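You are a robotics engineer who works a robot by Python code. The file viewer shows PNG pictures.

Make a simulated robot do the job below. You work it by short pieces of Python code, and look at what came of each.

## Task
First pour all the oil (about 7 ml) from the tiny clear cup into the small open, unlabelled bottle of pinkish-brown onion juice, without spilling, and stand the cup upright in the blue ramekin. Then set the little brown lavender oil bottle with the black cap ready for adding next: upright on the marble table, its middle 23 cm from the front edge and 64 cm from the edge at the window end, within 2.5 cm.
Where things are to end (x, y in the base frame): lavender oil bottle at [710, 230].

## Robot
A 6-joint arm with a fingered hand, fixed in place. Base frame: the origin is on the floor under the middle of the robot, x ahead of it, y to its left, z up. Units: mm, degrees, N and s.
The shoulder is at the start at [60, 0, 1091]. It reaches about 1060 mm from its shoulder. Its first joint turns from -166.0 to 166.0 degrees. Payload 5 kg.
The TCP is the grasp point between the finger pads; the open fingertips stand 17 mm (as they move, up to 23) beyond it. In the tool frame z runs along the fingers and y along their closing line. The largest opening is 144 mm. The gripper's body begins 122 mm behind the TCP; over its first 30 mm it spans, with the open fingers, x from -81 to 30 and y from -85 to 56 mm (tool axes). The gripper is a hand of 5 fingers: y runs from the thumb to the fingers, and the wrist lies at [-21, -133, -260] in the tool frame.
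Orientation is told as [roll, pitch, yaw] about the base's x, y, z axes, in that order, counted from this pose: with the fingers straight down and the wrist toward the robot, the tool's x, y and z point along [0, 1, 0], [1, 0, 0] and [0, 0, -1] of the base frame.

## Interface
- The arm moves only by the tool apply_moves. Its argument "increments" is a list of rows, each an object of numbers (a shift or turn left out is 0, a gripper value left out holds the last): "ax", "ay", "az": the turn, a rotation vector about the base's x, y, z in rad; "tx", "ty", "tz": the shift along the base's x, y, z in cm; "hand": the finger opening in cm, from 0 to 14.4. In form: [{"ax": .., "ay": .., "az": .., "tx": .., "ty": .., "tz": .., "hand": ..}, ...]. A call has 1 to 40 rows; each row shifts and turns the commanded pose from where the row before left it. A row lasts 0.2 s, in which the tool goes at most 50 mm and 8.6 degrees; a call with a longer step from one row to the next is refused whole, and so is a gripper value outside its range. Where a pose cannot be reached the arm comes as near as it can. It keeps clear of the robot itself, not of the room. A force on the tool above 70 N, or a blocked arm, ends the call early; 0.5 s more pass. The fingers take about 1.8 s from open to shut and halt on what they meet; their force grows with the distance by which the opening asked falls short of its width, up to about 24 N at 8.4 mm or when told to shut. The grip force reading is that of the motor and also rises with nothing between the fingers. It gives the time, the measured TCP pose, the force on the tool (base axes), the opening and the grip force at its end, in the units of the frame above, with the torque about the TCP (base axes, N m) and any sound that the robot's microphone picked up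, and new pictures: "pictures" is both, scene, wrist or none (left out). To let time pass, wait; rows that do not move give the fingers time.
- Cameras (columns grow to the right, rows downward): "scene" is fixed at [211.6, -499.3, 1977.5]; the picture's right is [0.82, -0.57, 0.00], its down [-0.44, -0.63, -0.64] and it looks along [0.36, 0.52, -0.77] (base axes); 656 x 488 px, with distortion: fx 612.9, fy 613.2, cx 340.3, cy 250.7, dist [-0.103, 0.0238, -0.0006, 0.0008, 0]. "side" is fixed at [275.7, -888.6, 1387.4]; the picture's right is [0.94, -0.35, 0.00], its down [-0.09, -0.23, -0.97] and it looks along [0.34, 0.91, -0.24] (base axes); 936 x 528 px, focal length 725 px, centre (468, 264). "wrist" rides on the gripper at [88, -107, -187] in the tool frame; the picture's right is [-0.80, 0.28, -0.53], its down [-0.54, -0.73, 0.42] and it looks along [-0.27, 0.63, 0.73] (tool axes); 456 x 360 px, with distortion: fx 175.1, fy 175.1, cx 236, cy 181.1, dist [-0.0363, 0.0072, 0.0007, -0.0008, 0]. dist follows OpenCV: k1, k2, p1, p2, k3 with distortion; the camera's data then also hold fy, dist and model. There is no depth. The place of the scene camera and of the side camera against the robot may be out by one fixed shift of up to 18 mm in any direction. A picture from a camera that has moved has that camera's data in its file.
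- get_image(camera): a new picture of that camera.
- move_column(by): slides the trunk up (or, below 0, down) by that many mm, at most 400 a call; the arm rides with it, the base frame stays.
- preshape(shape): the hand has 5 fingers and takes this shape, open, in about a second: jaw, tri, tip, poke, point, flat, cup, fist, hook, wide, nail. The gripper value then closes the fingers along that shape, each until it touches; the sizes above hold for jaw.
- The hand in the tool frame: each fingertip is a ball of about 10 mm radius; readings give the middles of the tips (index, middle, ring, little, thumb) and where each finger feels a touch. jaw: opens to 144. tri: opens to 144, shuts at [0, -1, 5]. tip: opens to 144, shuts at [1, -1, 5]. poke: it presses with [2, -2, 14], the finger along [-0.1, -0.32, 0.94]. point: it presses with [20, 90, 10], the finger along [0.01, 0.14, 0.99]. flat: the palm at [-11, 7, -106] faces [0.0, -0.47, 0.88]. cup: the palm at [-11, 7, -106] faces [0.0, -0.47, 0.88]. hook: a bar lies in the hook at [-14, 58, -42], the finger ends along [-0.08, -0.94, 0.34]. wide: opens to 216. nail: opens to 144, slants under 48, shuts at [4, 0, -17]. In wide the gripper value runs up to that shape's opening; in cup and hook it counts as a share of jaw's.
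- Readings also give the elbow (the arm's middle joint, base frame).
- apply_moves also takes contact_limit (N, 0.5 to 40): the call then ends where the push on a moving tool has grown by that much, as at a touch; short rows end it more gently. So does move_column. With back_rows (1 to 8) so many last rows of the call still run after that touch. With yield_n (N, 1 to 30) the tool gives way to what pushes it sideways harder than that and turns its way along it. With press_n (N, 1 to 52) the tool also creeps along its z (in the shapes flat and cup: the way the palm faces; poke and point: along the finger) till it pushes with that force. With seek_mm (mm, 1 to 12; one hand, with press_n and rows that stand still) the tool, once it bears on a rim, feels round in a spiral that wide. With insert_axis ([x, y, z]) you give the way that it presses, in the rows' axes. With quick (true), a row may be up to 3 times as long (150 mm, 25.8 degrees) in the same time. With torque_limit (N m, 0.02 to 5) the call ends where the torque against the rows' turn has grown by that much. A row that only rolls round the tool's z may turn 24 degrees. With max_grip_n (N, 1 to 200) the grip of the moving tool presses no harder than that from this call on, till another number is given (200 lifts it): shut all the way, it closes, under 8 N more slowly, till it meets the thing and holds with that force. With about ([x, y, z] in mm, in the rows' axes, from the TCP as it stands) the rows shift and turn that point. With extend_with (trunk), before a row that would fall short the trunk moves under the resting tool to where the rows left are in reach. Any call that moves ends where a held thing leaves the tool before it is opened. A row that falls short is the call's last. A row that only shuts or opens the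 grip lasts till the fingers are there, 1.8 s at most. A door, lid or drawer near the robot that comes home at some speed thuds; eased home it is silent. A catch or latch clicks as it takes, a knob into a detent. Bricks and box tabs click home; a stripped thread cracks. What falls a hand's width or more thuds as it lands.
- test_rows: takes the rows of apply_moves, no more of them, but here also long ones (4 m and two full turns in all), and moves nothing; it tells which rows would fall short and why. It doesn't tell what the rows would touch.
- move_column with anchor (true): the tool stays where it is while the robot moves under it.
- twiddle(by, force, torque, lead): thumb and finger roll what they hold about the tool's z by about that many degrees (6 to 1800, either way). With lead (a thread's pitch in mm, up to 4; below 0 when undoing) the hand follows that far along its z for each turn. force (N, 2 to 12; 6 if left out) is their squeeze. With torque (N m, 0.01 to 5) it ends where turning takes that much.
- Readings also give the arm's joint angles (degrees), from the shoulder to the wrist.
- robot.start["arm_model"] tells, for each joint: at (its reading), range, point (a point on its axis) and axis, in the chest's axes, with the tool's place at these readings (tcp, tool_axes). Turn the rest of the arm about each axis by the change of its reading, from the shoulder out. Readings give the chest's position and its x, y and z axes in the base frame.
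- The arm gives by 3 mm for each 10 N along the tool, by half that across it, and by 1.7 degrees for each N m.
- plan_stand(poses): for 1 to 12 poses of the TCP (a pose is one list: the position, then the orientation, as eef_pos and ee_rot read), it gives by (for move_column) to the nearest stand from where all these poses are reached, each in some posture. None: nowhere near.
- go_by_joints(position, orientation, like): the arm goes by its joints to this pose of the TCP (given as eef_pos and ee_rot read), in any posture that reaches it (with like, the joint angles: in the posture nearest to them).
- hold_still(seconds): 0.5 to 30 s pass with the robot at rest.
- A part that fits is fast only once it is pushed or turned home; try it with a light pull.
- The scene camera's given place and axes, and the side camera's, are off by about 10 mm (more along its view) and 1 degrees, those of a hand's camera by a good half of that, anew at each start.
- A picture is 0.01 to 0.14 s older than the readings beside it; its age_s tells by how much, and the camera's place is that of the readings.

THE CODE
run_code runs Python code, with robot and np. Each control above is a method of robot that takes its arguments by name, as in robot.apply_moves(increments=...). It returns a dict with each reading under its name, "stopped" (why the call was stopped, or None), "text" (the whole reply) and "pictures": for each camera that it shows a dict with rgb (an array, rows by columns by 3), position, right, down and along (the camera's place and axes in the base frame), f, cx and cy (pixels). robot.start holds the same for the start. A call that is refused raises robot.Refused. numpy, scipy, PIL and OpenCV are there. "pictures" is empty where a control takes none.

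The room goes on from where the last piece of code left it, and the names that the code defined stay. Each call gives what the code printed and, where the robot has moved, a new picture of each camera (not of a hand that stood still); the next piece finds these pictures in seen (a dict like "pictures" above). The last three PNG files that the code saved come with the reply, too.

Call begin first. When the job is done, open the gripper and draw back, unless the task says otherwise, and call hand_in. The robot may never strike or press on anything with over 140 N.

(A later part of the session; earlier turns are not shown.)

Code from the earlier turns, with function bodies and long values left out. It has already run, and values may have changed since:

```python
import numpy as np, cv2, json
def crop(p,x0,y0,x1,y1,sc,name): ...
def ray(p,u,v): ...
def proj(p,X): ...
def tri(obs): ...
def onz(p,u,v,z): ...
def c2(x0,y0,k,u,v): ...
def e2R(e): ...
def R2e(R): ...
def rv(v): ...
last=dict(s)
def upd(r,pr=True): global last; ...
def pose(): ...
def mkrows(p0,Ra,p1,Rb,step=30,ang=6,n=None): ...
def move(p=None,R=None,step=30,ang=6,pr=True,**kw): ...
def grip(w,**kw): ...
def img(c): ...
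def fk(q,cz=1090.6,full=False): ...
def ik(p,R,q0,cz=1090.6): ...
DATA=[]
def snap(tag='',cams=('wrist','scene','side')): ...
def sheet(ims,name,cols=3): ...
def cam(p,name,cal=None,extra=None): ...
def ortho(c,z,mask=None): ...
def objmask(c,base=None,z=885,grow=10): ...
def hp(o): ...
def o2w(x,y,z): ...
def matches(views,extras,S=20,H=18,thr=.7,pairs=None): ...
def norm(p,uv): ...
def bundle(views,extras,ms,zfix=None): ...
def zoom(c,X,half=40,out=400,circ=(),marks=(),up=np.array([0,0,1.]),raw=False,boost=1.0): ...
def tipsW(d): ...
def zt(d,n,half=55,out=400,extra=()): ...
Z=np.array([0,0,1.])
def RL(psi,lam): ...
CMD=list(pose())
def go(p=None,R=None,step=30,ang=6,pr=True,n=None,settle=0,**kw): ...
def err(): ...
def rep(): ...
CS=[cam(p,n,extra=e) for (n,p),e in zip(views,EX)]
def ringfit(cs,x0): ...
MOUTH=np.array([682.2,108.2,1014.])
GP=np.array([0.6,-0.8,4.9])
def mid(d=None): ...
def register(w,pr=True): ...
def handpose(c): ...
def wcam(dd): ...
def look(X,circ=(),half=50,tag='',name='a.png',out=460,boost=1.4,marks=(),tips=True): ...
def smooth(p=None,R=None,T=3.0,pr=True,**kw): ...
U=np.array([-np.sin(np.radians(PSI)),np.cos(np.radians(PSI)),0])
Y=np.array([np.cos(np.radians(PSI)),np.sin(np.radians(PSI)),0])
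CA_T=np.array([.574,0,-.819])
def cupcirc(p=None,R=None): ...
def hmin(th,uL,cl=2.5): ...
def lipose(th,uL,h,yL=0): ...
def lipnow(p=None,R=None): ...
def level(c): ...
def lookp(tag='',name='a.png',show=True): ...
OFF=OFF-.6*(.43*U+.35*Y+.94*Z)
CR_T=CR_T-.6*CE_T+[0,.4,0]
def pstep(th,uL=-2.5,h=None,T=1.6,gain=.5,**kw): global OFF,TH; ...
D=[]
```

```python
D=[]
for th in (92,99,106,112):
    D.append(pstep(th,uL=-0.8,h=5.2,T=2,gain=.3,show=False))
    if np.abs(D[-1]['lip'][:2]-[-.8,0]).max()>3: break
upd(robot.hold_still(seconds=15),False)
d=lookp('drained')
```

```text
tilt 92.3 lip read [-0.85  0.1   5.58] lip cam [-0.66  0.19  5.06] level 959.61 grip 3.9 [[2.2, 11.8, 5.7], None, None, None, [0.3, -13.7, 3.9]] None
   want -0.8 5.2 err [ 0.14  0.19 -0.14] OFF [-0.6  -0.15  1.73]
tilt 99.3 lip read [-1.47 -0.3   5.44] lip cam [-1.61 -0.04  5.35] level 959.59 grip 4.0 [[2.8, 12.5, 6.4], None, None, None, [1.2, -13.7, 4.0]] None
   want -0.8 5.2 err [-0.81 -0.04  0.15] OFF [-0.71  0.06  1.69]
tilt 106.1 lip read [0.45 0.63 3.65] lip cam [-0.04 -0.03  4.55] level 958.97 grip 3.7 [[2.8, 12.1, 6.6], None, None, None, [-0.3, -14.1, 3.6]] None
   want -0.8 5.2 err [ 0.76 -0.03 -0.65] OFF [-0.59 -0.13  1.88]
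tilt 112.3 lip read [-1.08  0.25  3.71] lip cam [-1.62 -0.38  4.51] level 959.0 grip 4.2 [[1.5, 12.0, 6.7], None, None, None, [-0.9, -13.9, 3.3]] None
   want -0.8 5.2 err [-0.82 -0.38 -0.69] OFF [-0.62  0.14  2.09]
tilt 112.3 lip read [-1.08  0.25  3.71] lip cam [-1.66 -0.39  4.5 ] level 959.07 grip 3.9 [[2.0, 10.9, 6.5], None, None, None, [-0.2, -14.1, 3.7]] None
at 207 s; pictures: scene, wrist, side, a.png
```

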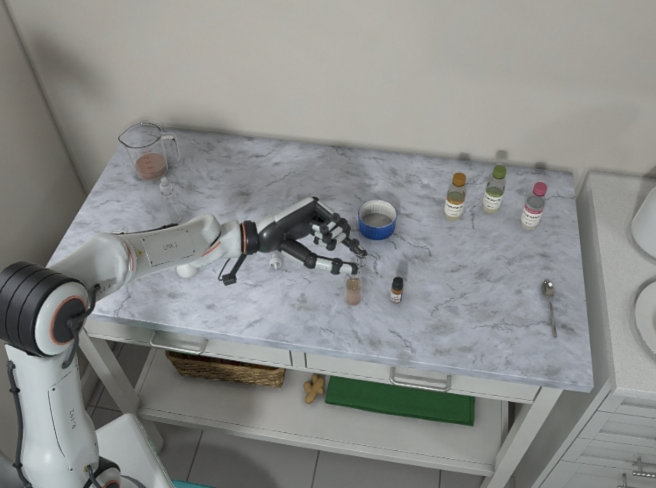

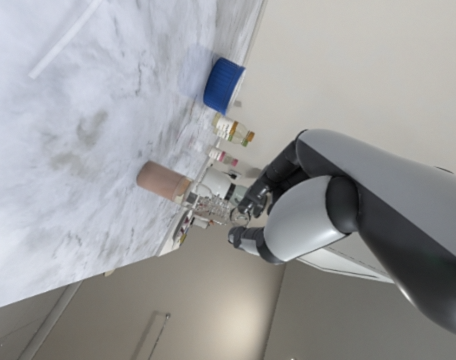

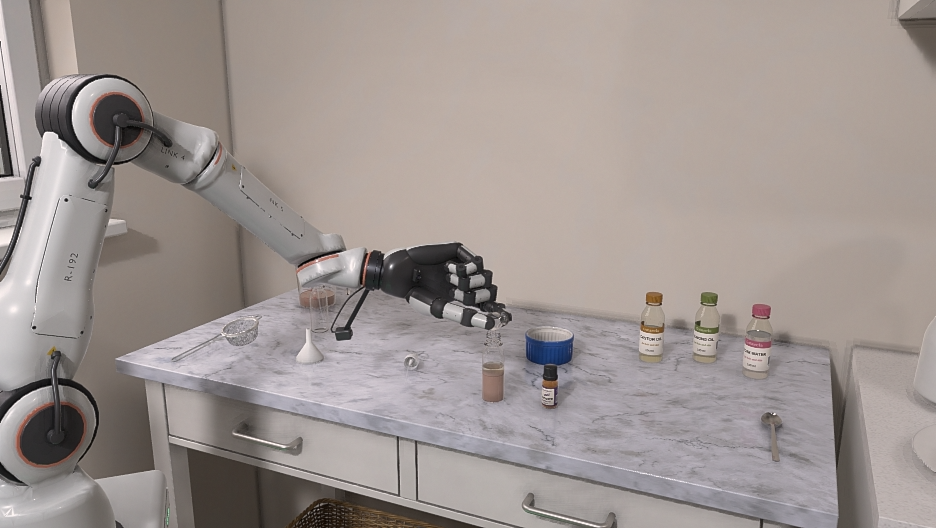

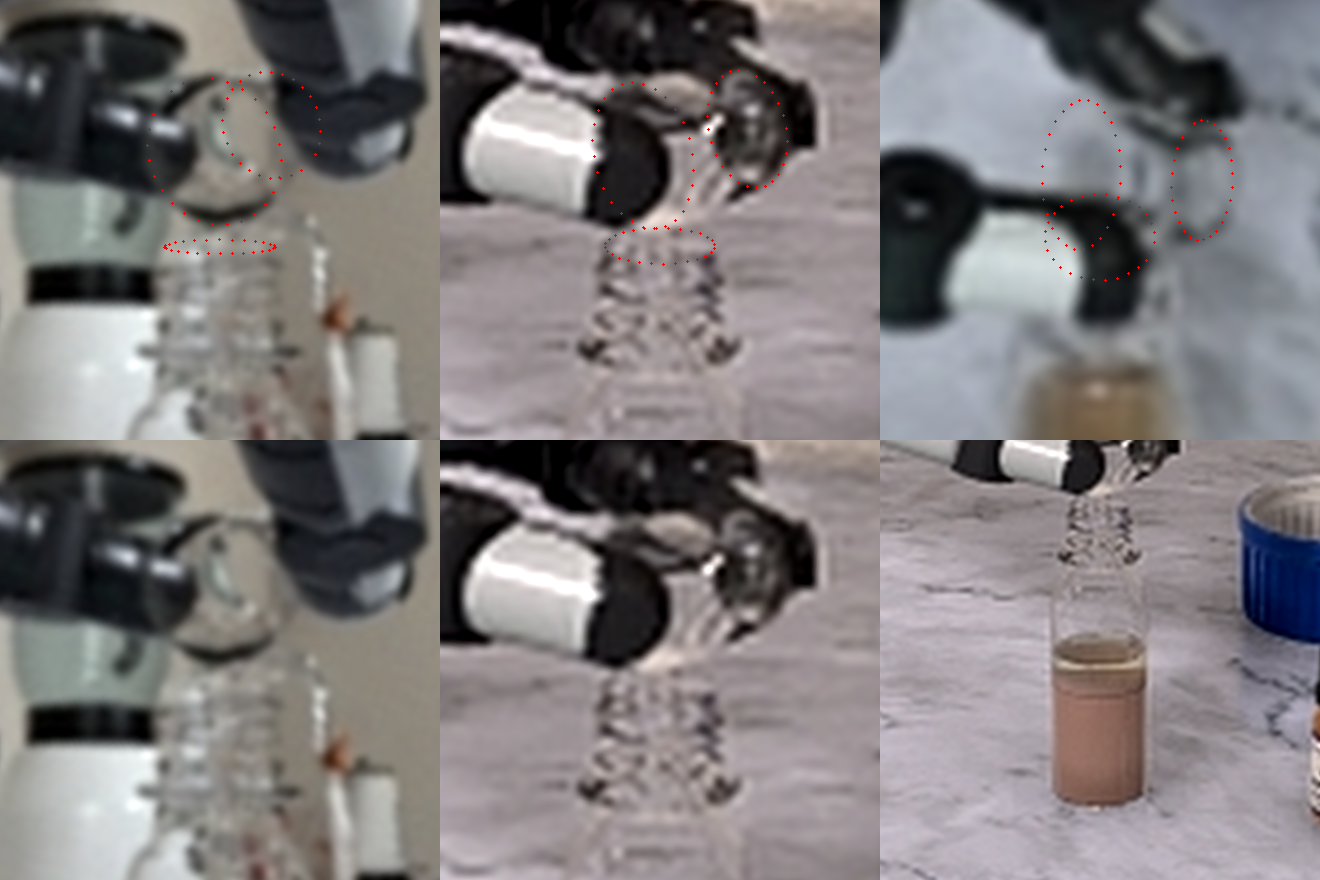

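```python
upd(robot.hold_still(seconds=8),False)
for th,h in ((95,8),(75,12),(55,20),(30,34),(0,50)):
    p,R=lipose(th,-1,h);smooth(p+OFF,R,T=2.4,pr=False)
rep()
R2=RL(0,-35)
smooth(np.array([800,-30,1030.])-R2@CR_T,R2,T=5)
p,R=pose();d=look(p+R@GP,cupcirc(),half=40,tips=False)
sheet([zoom(cam(x['side'],'side'),MOUTH-[0,0,60],75,600,boost=1.3) for x in (DATA[2],d)],'b.png',2)
```

```text
None p [691.5, 94.9, 1056.1] err [ 0.63  1.85 -3.77] [-0.2  -0.46 -0.1 ] F [0.6, -1.0, -0.7] g 16.7 4.1 q [11.1, 27.6, 0.0, 75.2, 25.8, 86.2, -68.5] cz 1015.8
None p [802.4, -36.5, 1021.1] err [ 2.   -2.91 -2.67] [-0.5 -0.3 -0.2] F [-0.2, -0.4, -0.6] g 16.7 3.8 q [18.3, 33.9, 0.0, 70.4, 32.4, 63.5, -46.1] cz 1015.8
mid [ 800.84  -32.83 1016.82]
at 235 s; pictures: scene, wrist, side, a.png, b.png
```

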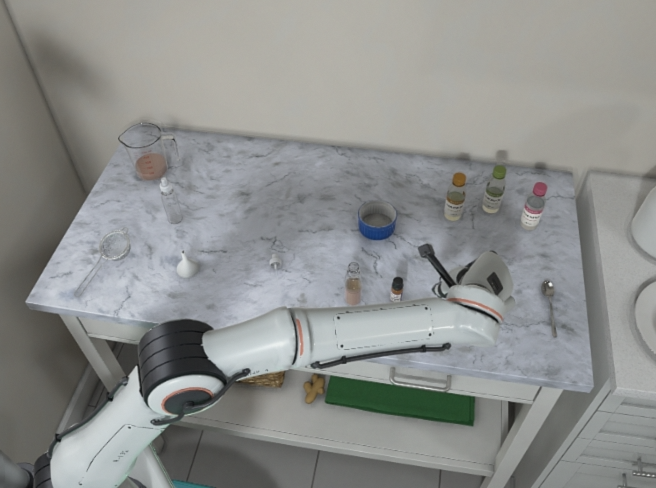

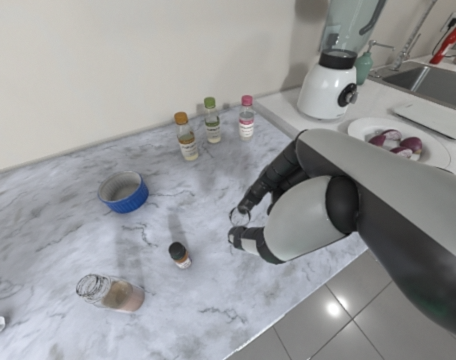

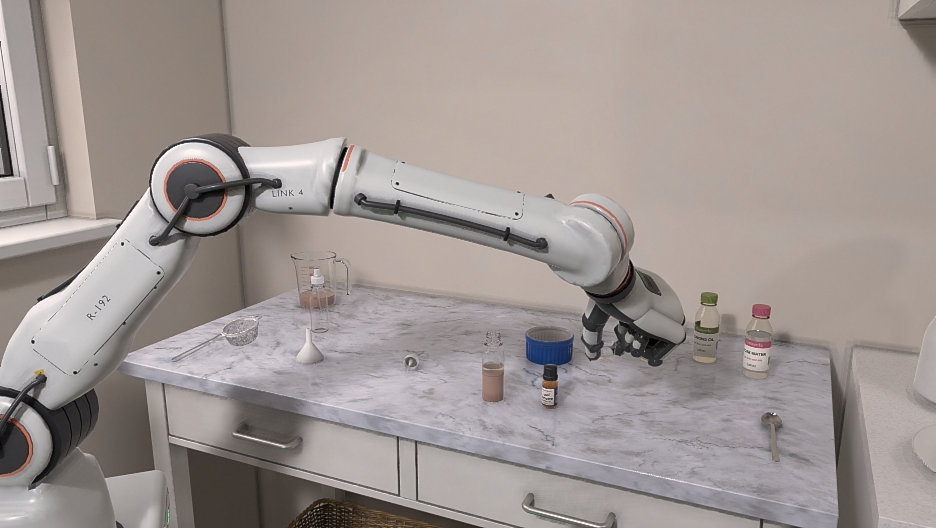

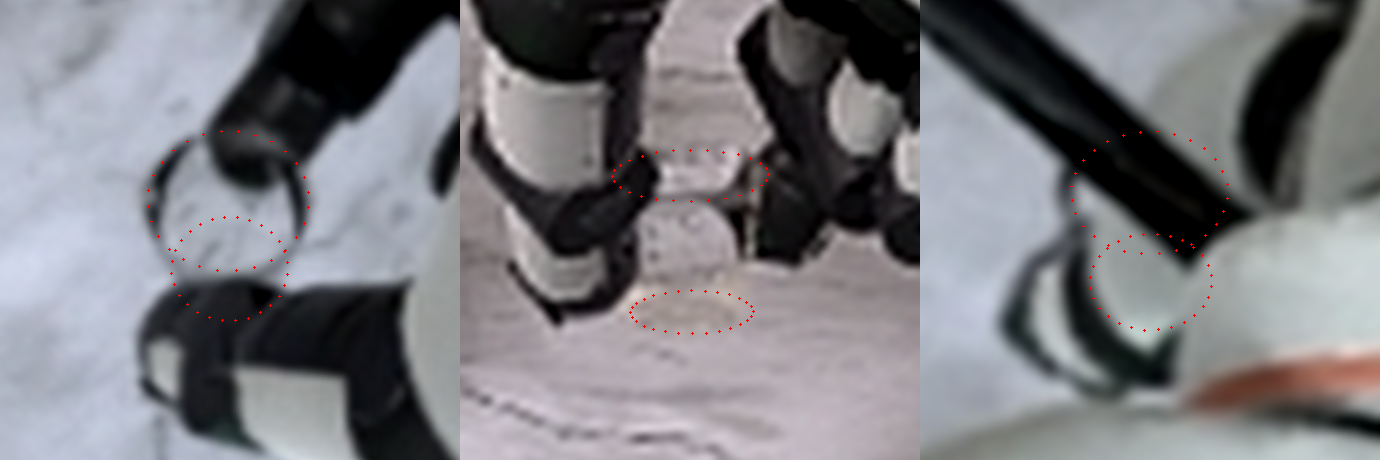

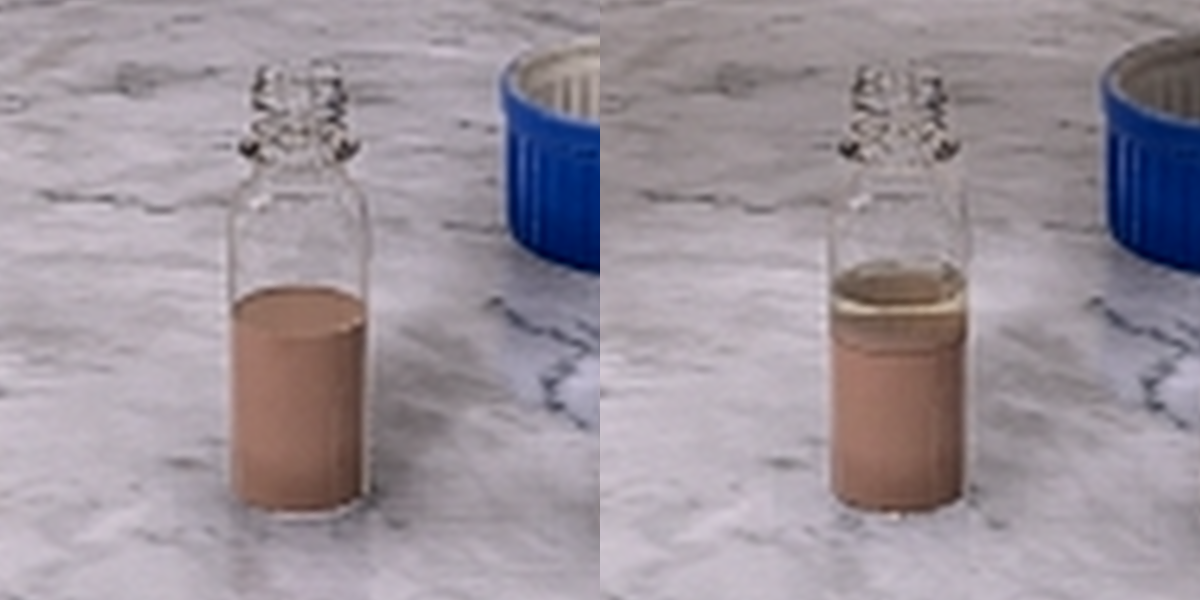

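```python
SPOT=np.array([840.,-70,900])
R2=RL(-10,-35)
BOT_T=CR_T-25.5*CA_T
print(ik(SPOT-R2@BOT_T,R2,last['joint angles'],1016),ik(SPOT+[0,0,28],RL(0,0),last['joint angles'],1016))
smooth(SPOT+[0,0,14]-R2@BOT_T,R2,T=4)
p,R=pose();d=look(p+R@GP,cupcirc(),half=40,tips=False)
c,x=register(d['wrist']);p,R=handpose(c);print(p+R@BOT_T,R@CA_T)
```

```text
(array([ 19.09,  41.97,   0.  ,  72.29,  42.31,  48.75, -44.76]), np.float64(4.3454586273817504e-13)) (array([  8.02,  38.16,   0.  ,  68.78,  -2.94,  42.54, -23.94]), np.float64(3.7328060218775827e-13))
None p [841.9, -73.6, 929.9] err [ 2.13 -0.01 -3.38] [-0.21 -0.06 -0.1 ] F [1.1, -0.2, -0.4] g 16.7 3.6 q [19.0, 41.0, 0.0, 71.9, 41.0, 49.2, -43.4] cz 1016.3
mid [840.59 -70.09 925.84]
reg 338 0.23 [0.17 0.54 1.22 0.1  0.02 0.06]
[842.22 -70.34 912.24] [-0.    0.01  1.  ]
at 240 s; pictures: scene, wrist, side, a.png
```

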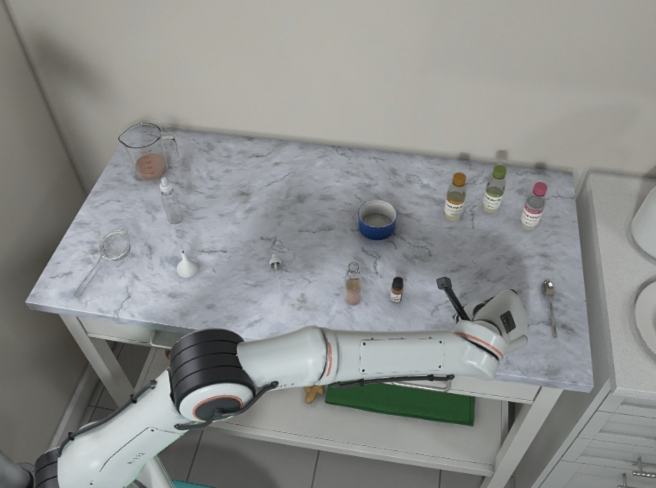

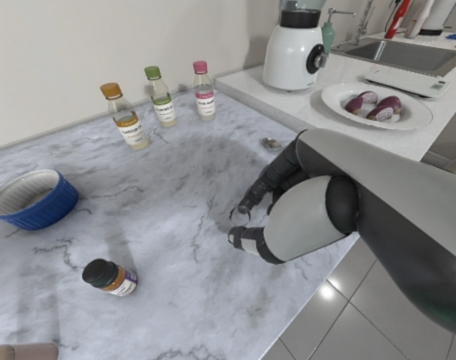

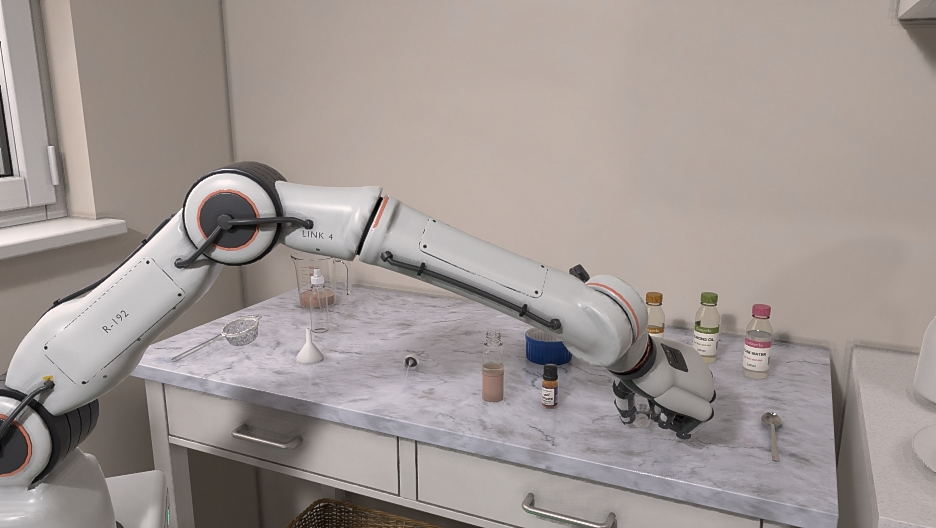

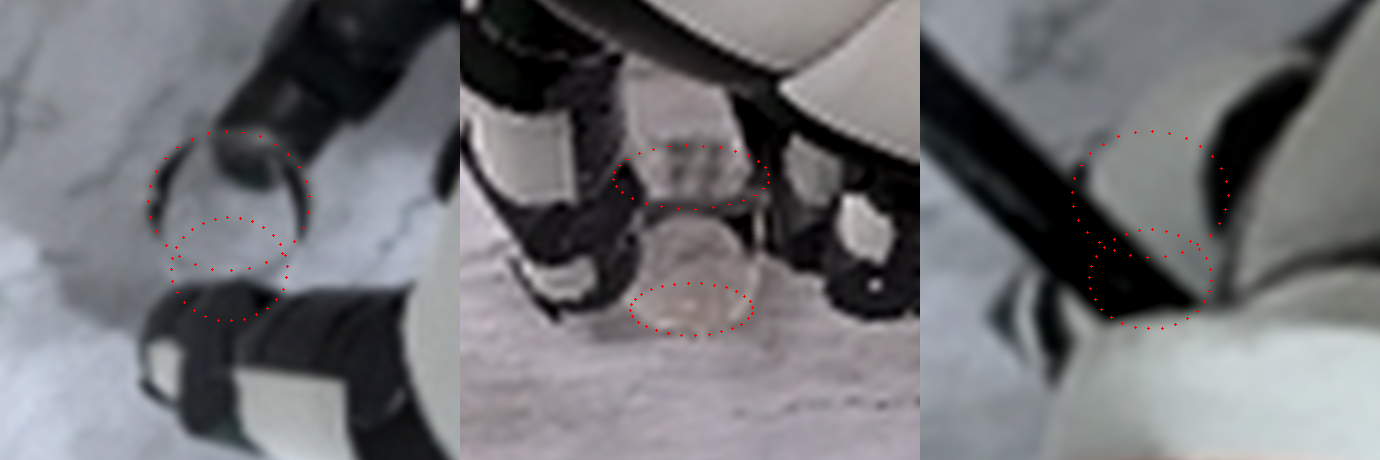

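```python
go(CMD[0]+[0,0,-9],step=3,settle=1,contact_limit=2)
for k in range(5):
    r=go(CMD[0]+[0,0,-1.2],step=1.2,settle=3,pr=False)
    p,R=pose();print(p+R@BOT_T,r.get('mean force'),r['stopped'])
    if r.get('mean force',[0,0,0])[2]>0.9: break
```

```text
None p [841.1, -74.0, 922.0] err [ 1.33 -0.41 -2.28] [-0.23 -0.16 -0.2 ] F [0.3, -0.4, -0.5] g 16.7 4.3 q [19.1, 41.3, 0.0, 72.8, 42.3, 48.5, -44.6] cz 1016.3
[840.29 -69.79 902.31] [0.13, 0.02, 0.14] None
[840.49 -70.49 901.21] [0.06, 0.36, 0.03] None
[840.09 -69.69 899.81] [-0.14, -0.04, 1.9] None
at 244 s; pictures: scene, wrist, side
```

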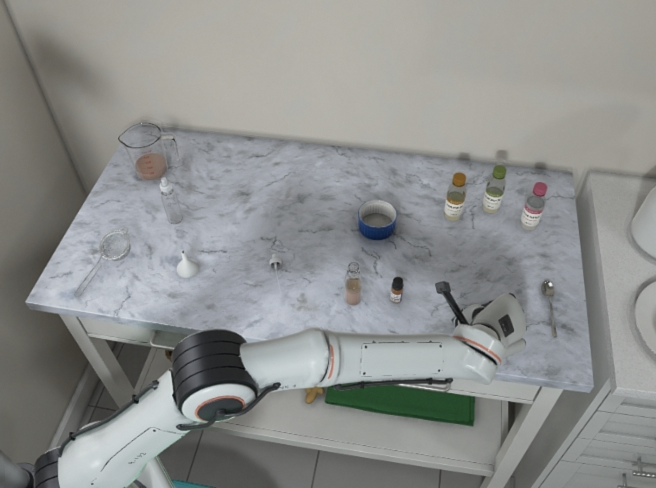

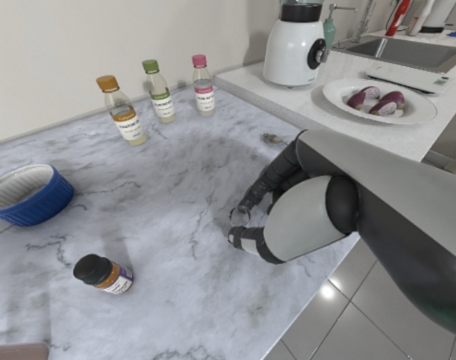

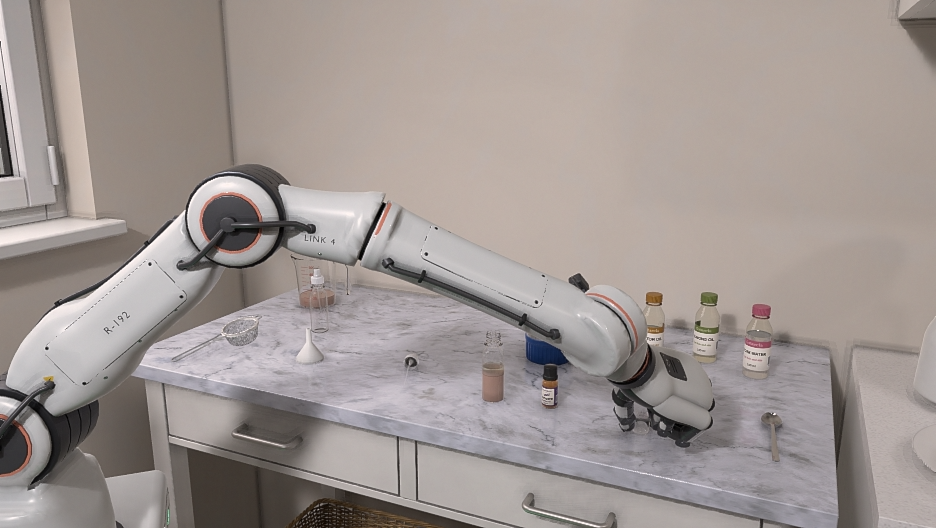

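```python
go(CMD[0]+[0,0,.4],settle=1,pr=False)
upd(robot.apply_moves(increments=[dict(hand=3.2),{},dict(hand=4.4),{}]))
go(CMD[0]+[0,0,70],step=8)
go([800,-110,1010],RL(-10,0),settle=2);d1=snap('empty1')
w1,_=register(d1['wrist'])
S=[img('side') for _ in range(4)];sa=dict(S[0]);sa['rgb']=np.mean([x['rgb'] for x in S],0).astype(np.uint8)
cs=[w1,cam(sa,'side'),cam(d1['scene'],'scene')]
sheet([zoom(c,SPOT+[0,0,13],28,460,boost=2) for c in cs],'a.png')
```

```text
{'stopped': None, 'clock': 246.6, 'eef_pos': [840.0, -72.8, 919.0], 'ee_rot': [34.8, -0.2, -10.2], 'contact_force': [0.3, 0.2, 0.3], 'grip_width': 44.9, 'grasp_force': 0.0, 'joint angles': [19.0, 41.6, 0.0, 72.7, 42.6, 48.2, -44.8]}
None p [841.1, -74.0, 989.2] err [ 1.33 -0.41 -1.88] [-0.33 -0.14 -0.2 ] F [-0.4, 0.3, 1.0] g 45.0 0.0 q [19.0, 38.2, 0.0, 68.2, 34.3, 54.0, -37.5] cz 1016.3
None p [800.9, -110.5, 1008.1] err [ 0.9 -0.5 -1.9] [-0.28 -0.46 -0.3 ] F [-0.8, -0.1, -0.8] g 45.0 0.0 q [10.0, 28.3, 0.0, 72.8, -13.0, 48.1, -12.2] cz 1016.3
reg 336 0.21 [ 1.24  0.09 -0.34  0.    0.07  0.04]
at 251 s; pictures: scene, wrist, side, a.png
```

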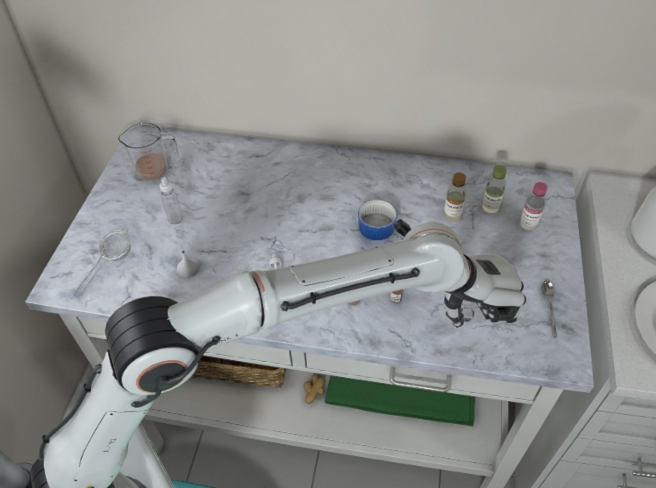

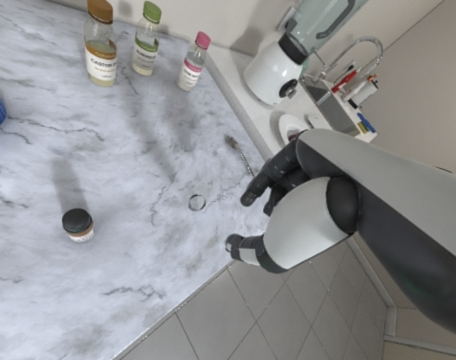

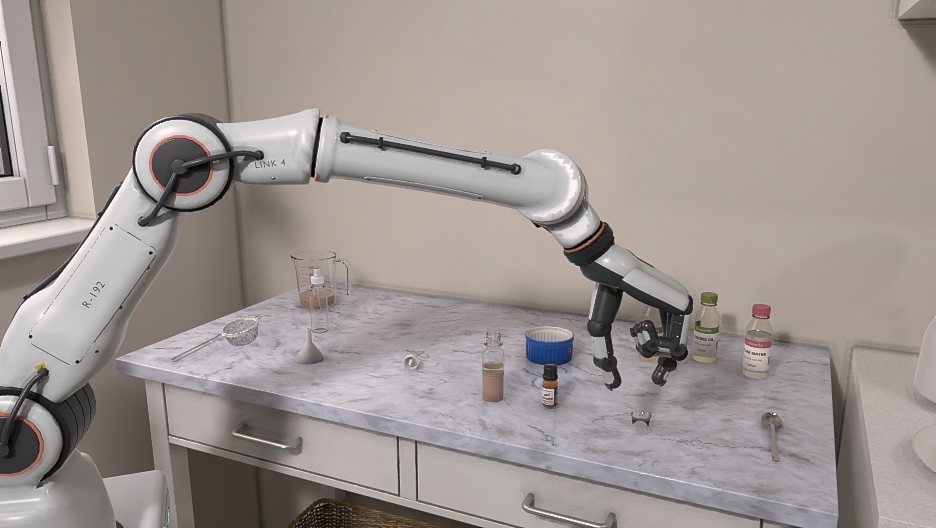

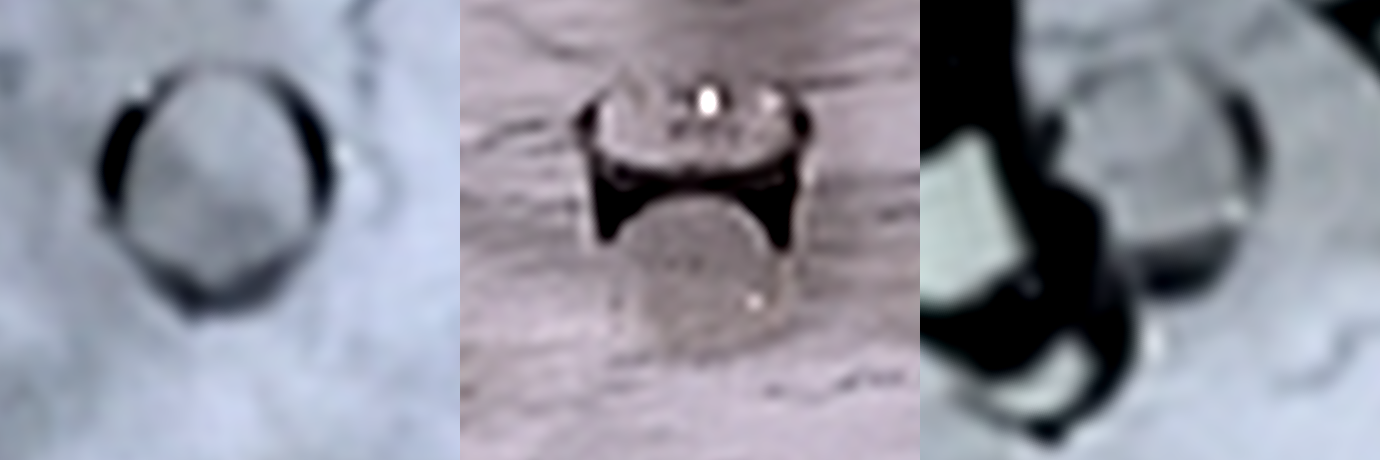

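```python
Pv=np.array([480,-420,1240.]);Rv=RL(-23.5,0)
print(ik(Pv,Rv,last['joint angles'],1016))
go([740,-180,1150],RL(-15,0),pr=False)
go(Pv,Rv,settle=2)
def planeview(dd,n='side',x0=0,k=6):
    c=cam(dd[n],n);ys=np.arange(-70,70,1/k);zs=np.arange(-65,25,1/k);Yy,Zz=np.meshgrid(ys,zs)
    X=dd['p']+np.stack([0*Yy+x0,Yy,Zz],-1)@dd['R'].T
    uv=proj(c,X.reshape(-1,3)).reshape(*Yy.shape,2).astype(np.float32)
    im=cv2.remap(c['rgb'],uv[...,0],uv[...,1],cv2.INTER_CUBIC)
    for y in range(-60,61,10): cv2.line(im,((y+70)*k,0),((y+70)*k,im.shape[0]),(255,0,0) if y==0 else (0,160,255),1);cv2.putText(im,str(y),((y+70)*k+2,12),0,.4,(255,0,0))
    for z in range(-60,21,10): cv2.line(im,(0,(z+65)*k),(im.shape[1],(z+65)*k),(0,160,255),1);cv2.putText(im,str(z),(2,(z+65)*k-2),0,.4,(255,0,0))
    for t in dd['tips'][[0,4]]: cv2.circle(im,(int((t[1]+70)*k),int((t[2]+65)*k)),3,(0,255,0),-1)
    return im
ims=[]
for w in (28,22,12,2):
    grip(w);upd(robot.hold_still(seconds=.5),False);dd=snap('prof',('side',));print(dd['tips'][[0,4]]);ims.append(planeview(dd,k=5))
sheet(ims,'a.png',2)
RM=np.array([849.5,243.8,946.])
sheet([zoom(CS[i],RM-[0,0,15],60,460,circ=[(RM,41),(np.r_[RM[:2],905],38)],boost=1.3) for i in (2,4,5,6,12,17)],'b.png')
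```

```text
(array([ 53.15,   9.23,   0.  ,  66.2 ,  -6.72,  85.79, -55.11]), np.float64(5.85965774961401e-14))
None p [478.6, -421.7, 1236.8] err [-1.4 -1.7 -3.2] [-0.66 -0.26  0.3 ] F [0.0, -0.4, -0.5] g 45.0 0.0 q [53.4, 8.5, 0.0, 67.6, -5.8, 84.3, -55.5] cz 1015.5
{'stopped': None, 'clock': 258.5, 'eef_pos': [478.7, -421.8, 1236.7], 'ee_rot': [-0.5, -0.5, -23.2], 'contact_force': [0.5, 0.2, -1.0], 'grip_width': 25.1, 'grasp_force': 0.2, 'joint angles': [53.4, 8.5, 0.0, 67.6, -5.8, 84.4, -55.5]}
[[  0.2  24.3   6.1]
 [  0.3 -24.9   4.2]]
{'stopped': None, 'clock': 260.6, 'eef_pos': [478.7, -421.8, 1236.7], 'ee_rot': [-0.5, -0.5, -23.2], 'contact_force': [-0.5, -0.2, 1.0], 'grip_width': 22.3, 'grasp_force': 0.1, 'joint angles': [53.4, 8.5, 0.0, 67.6, -5.8, 84.4, -55.5]}
[[  0.   21.1   5.7]
 [ -0.3 -21.5   5.1]]
{'stopped': None, 'clock': 262.9, 'eef_pos': [478.7, -421.8, 1236.7], 'ee_rot': [-0.5, -0.5, -23.2], 'contact_force': [0.1, 0.1, 0.4], 'grip_width': 12.5, 'grasp_force': 0.0, 'joint angles': [53.4, 8.5, 0.0, 67.6, -5.8, 84.4, -55.5]}
[[  0.8  15.8   6.2]
 [ -0.6 -17.4   4.6]]
{'stopped': None, 'clock': 265.3, 'eef_pos': [478.7, -421.8, 1236.7], 'ee_rot': [-0.5, -0.5, -23.2], 'contact_force': [0.7, 0.8, 0.0], 'grip_width': 0.0, 'grasp_force': 4.0, 'joint angles': [53.4, 8.5, 0.0, 67.6, -5.8, 84.4, -55.5]}
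[[  3.2   6.3   6. ]
 [  0.5 -10.5   3.7]]
at 266 s; pictures: scene, wrist, side, a.png, b.png
```

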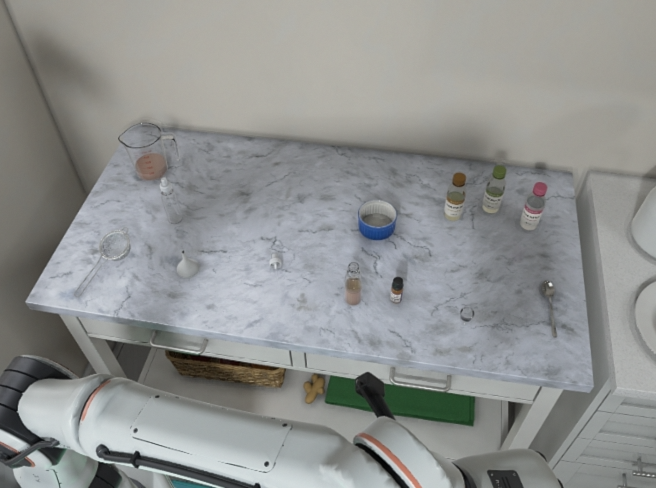

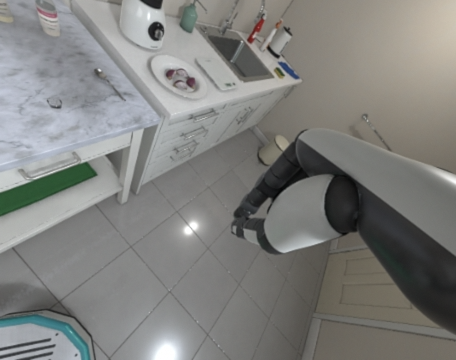

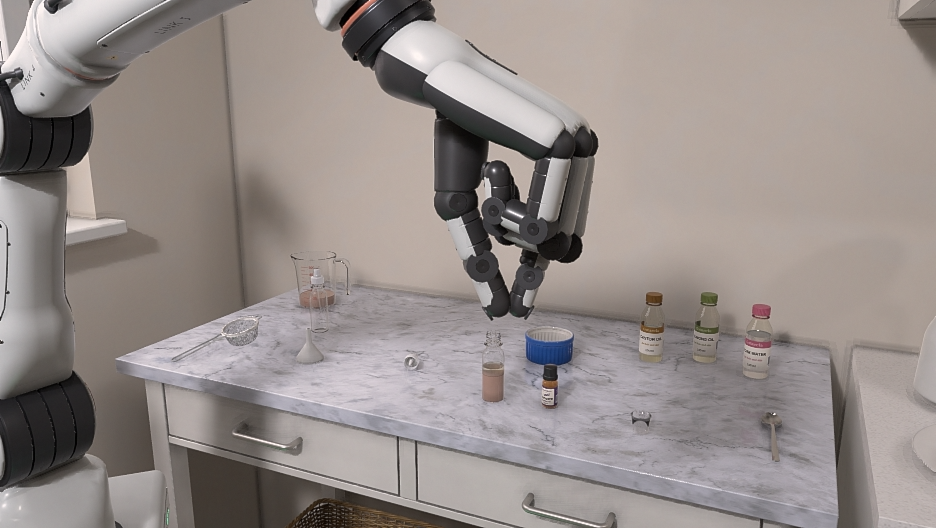

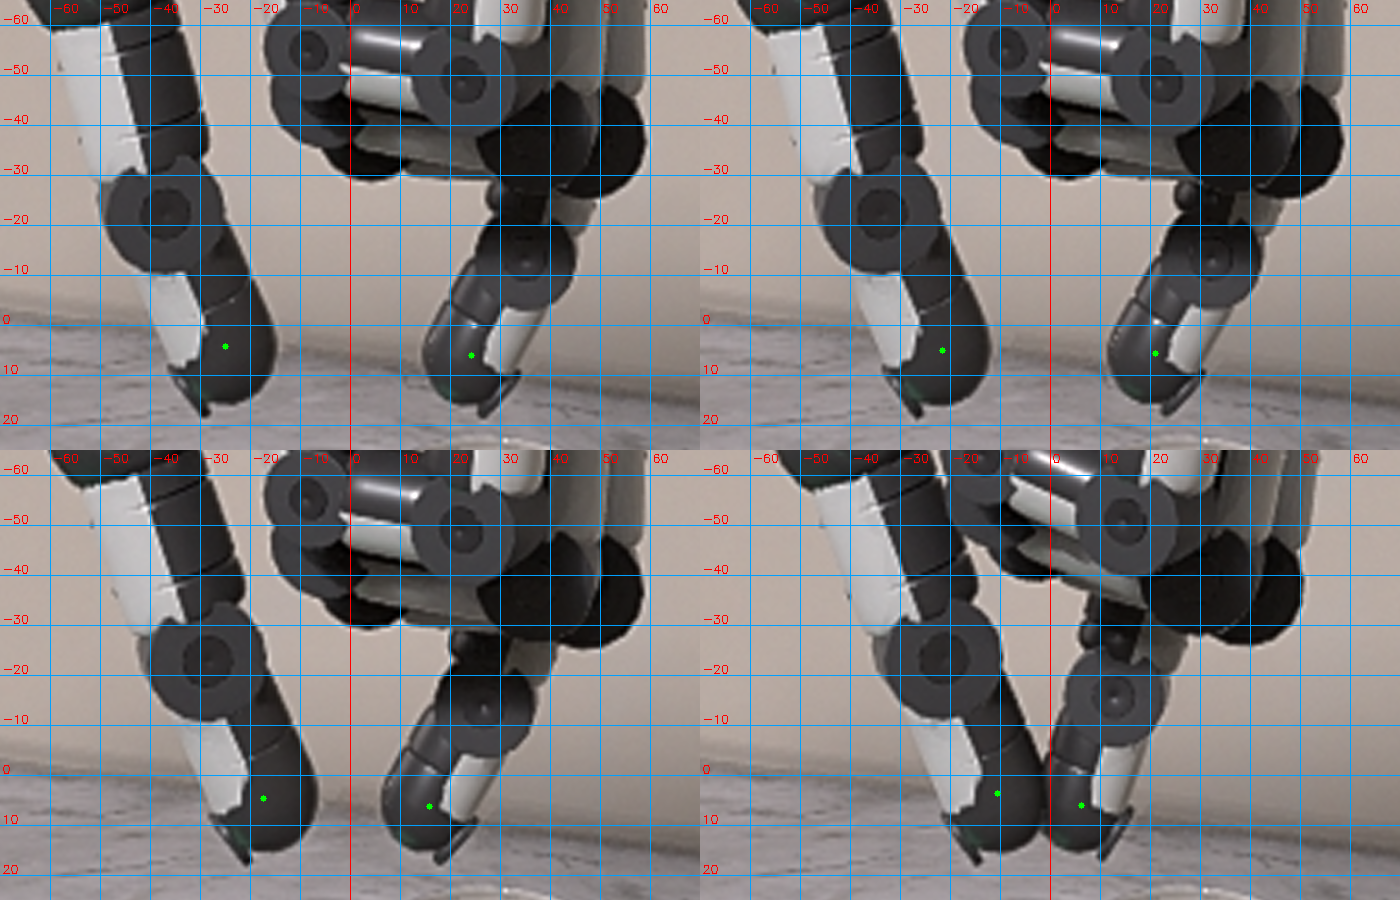

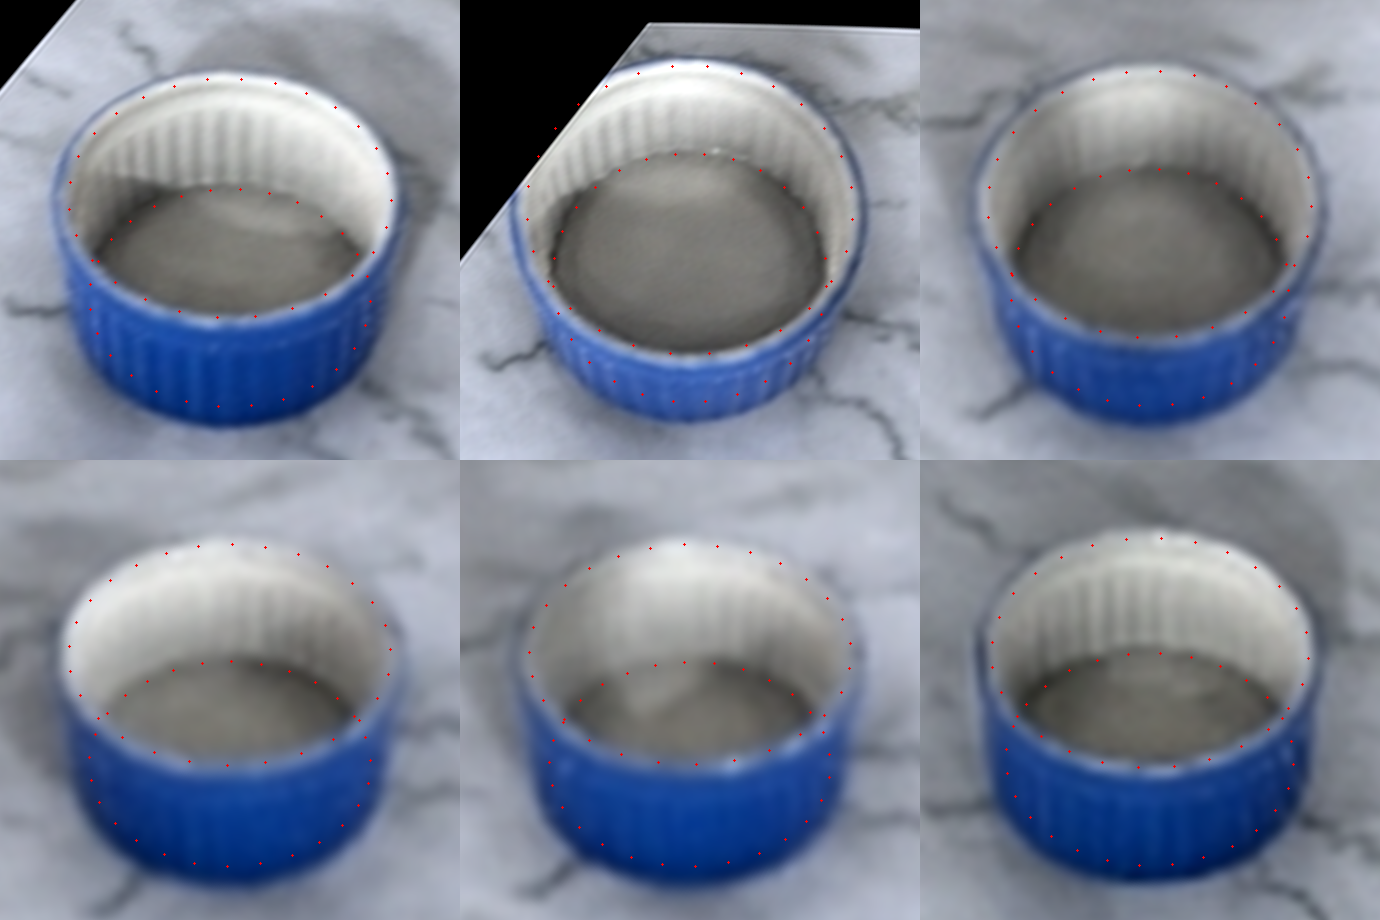

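```python
dd=[x for x in DATA if x['tag'] in('th68','th73','th79','th85','th92','th99','th112','drained')]
def cc(x):
    p,R=handpose(x['reg']);return p+R@(CR_T-12*CA_T)
sheet([zoom(cam(x['side'],'side'),cc(x),24,340,boost=1.5) for x in dd]+[zoom(x['reg'],cc(x),24,340,boost=1.5) for x in dd],'a.png',4)
dd=[x for x in DATA if x['tag'] in('th12','th30','th39','th48','th57','th64','th68','th73','th79','th85','th99','drained')]
ims=[]
for x in dd:
    im=zoom(cam(x['side'],'side'),np.r_[MOUTH[:2],955],22,340,boost=1.3,circ=[(np.r_[MOUTH[:2],z],16.6) for z in ((950,) if x['tag']=='th12' else (958,) if x['tag']=='drained' else ())]);cv2.putText(im,x['tag'],(5,20),0,.6,(255,0,0));ims.append(im)
sheet(ims,'b.png',4)
```

```text
at 266 s; pictures: a.png, b.png
```

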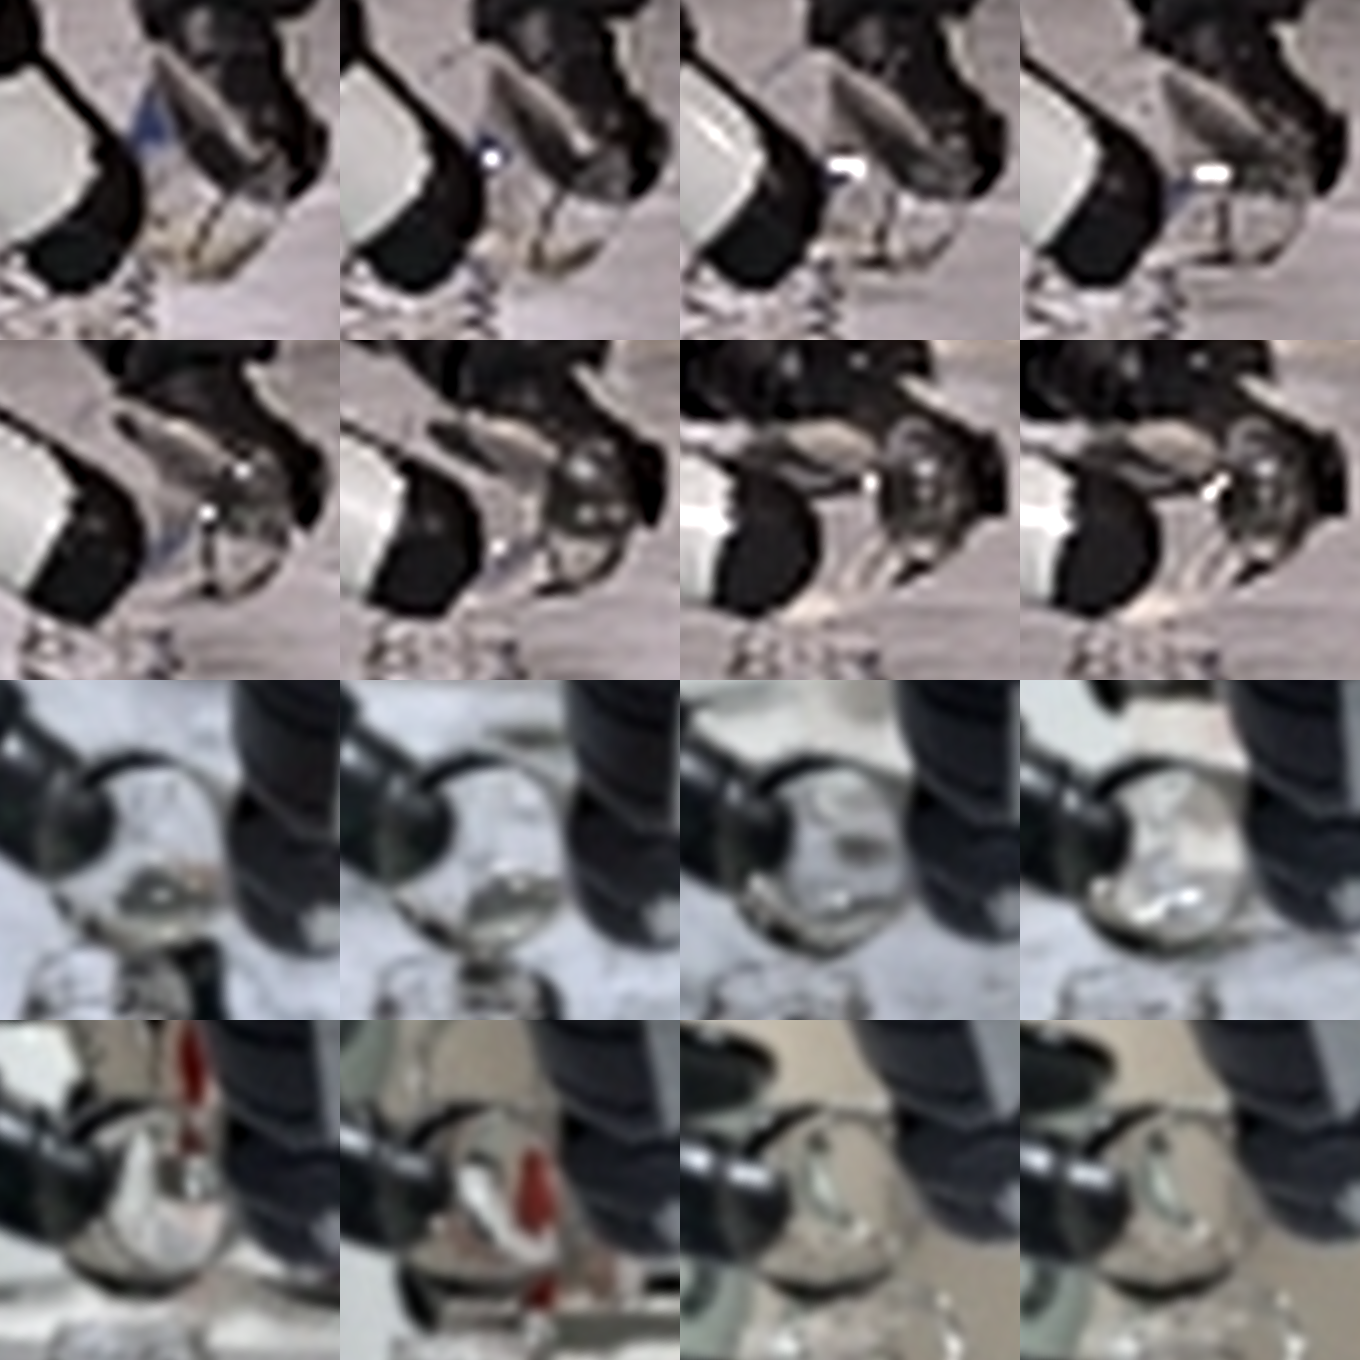

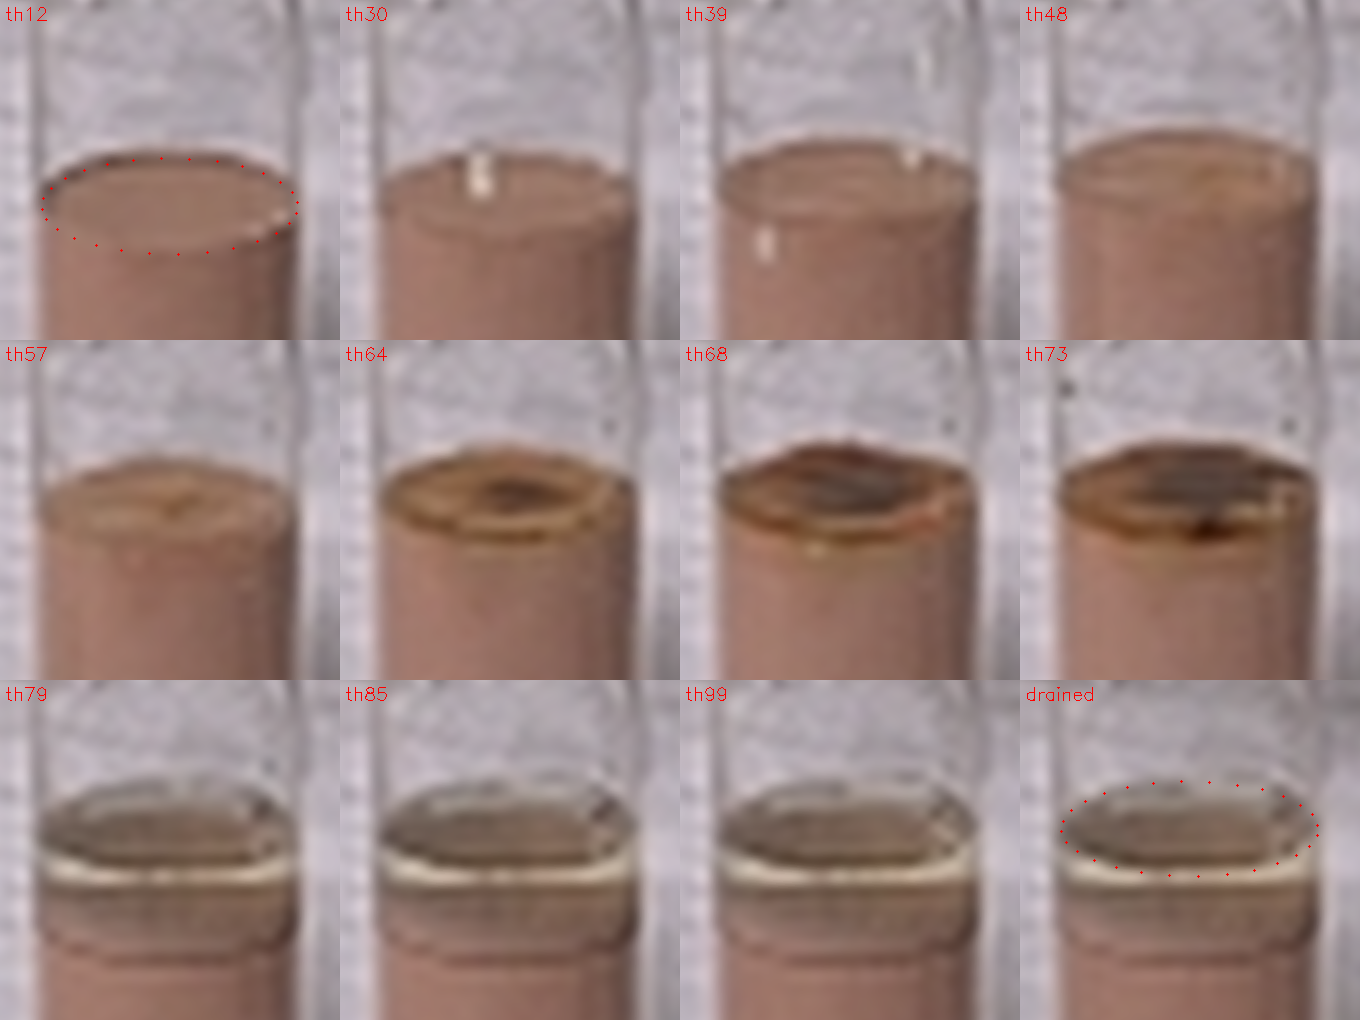

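```python
ims=[]
for w in (7,0,6,0,8,12,8,5):
    upd(robot.apply_moves(increments=[dict(hand=w/10),{},{},{}],max_grip_n=3),False);dd=snap('prof',('side',));print(w,last['grip_width'],last['grasp_force'],dd['tips'][0],dd['tips'][4]);ims.append(planeview(dd,k=5))
sheet([ims[i] for i in (0,1,6,7)],'a.png',2)
cr=ringfit([w1,cam(sa,'side'),cam(seen['scene'],'scene')],np.array([840,-70,925.5,13.]));print(cr)
sheet([zoom(c,SPOT+[0,0,13],28,460,boost=1.5,circ=[(cr[:3],13.3)]) for c in (w1,cam(sa,'side'),cam(seen['scene'],'scene'))],'b.png')
```

```text
7 7.6 0.1 [ 1.7 13.   6.3] [ -0.1 -14.8   4.4]
0 0.0 2.9 [2.8 5.4 5.8] [ -0.3 -11.2   3.7]
6 5.6 0.0 [ 0.7 13.1  5.8] [ -0.5 -14.    3.8]
0 0.1 3.2 [2.3 7.  5.8] [  0.3 -10.6   4.4]
8 9.3 0.1 [ 1.1 14.6  5.4] [  0.2 -14.8   4.2]
12 12.4 0.0 [ 2.  17.   5.7] [  0.5 -16.7   4. ]
8 11.1 0.1 [ 2.1 13.7  5.3] [  0.1 -15.4   3.8]
5 4.4 0.0 [ 2.6 12.   6.4] [  0.8 -13.2   4.3]
[841.11 -68.99 924.97  13.3 ]
at 282 s; pictures: scene, wrist, side, a.png, b.png
```

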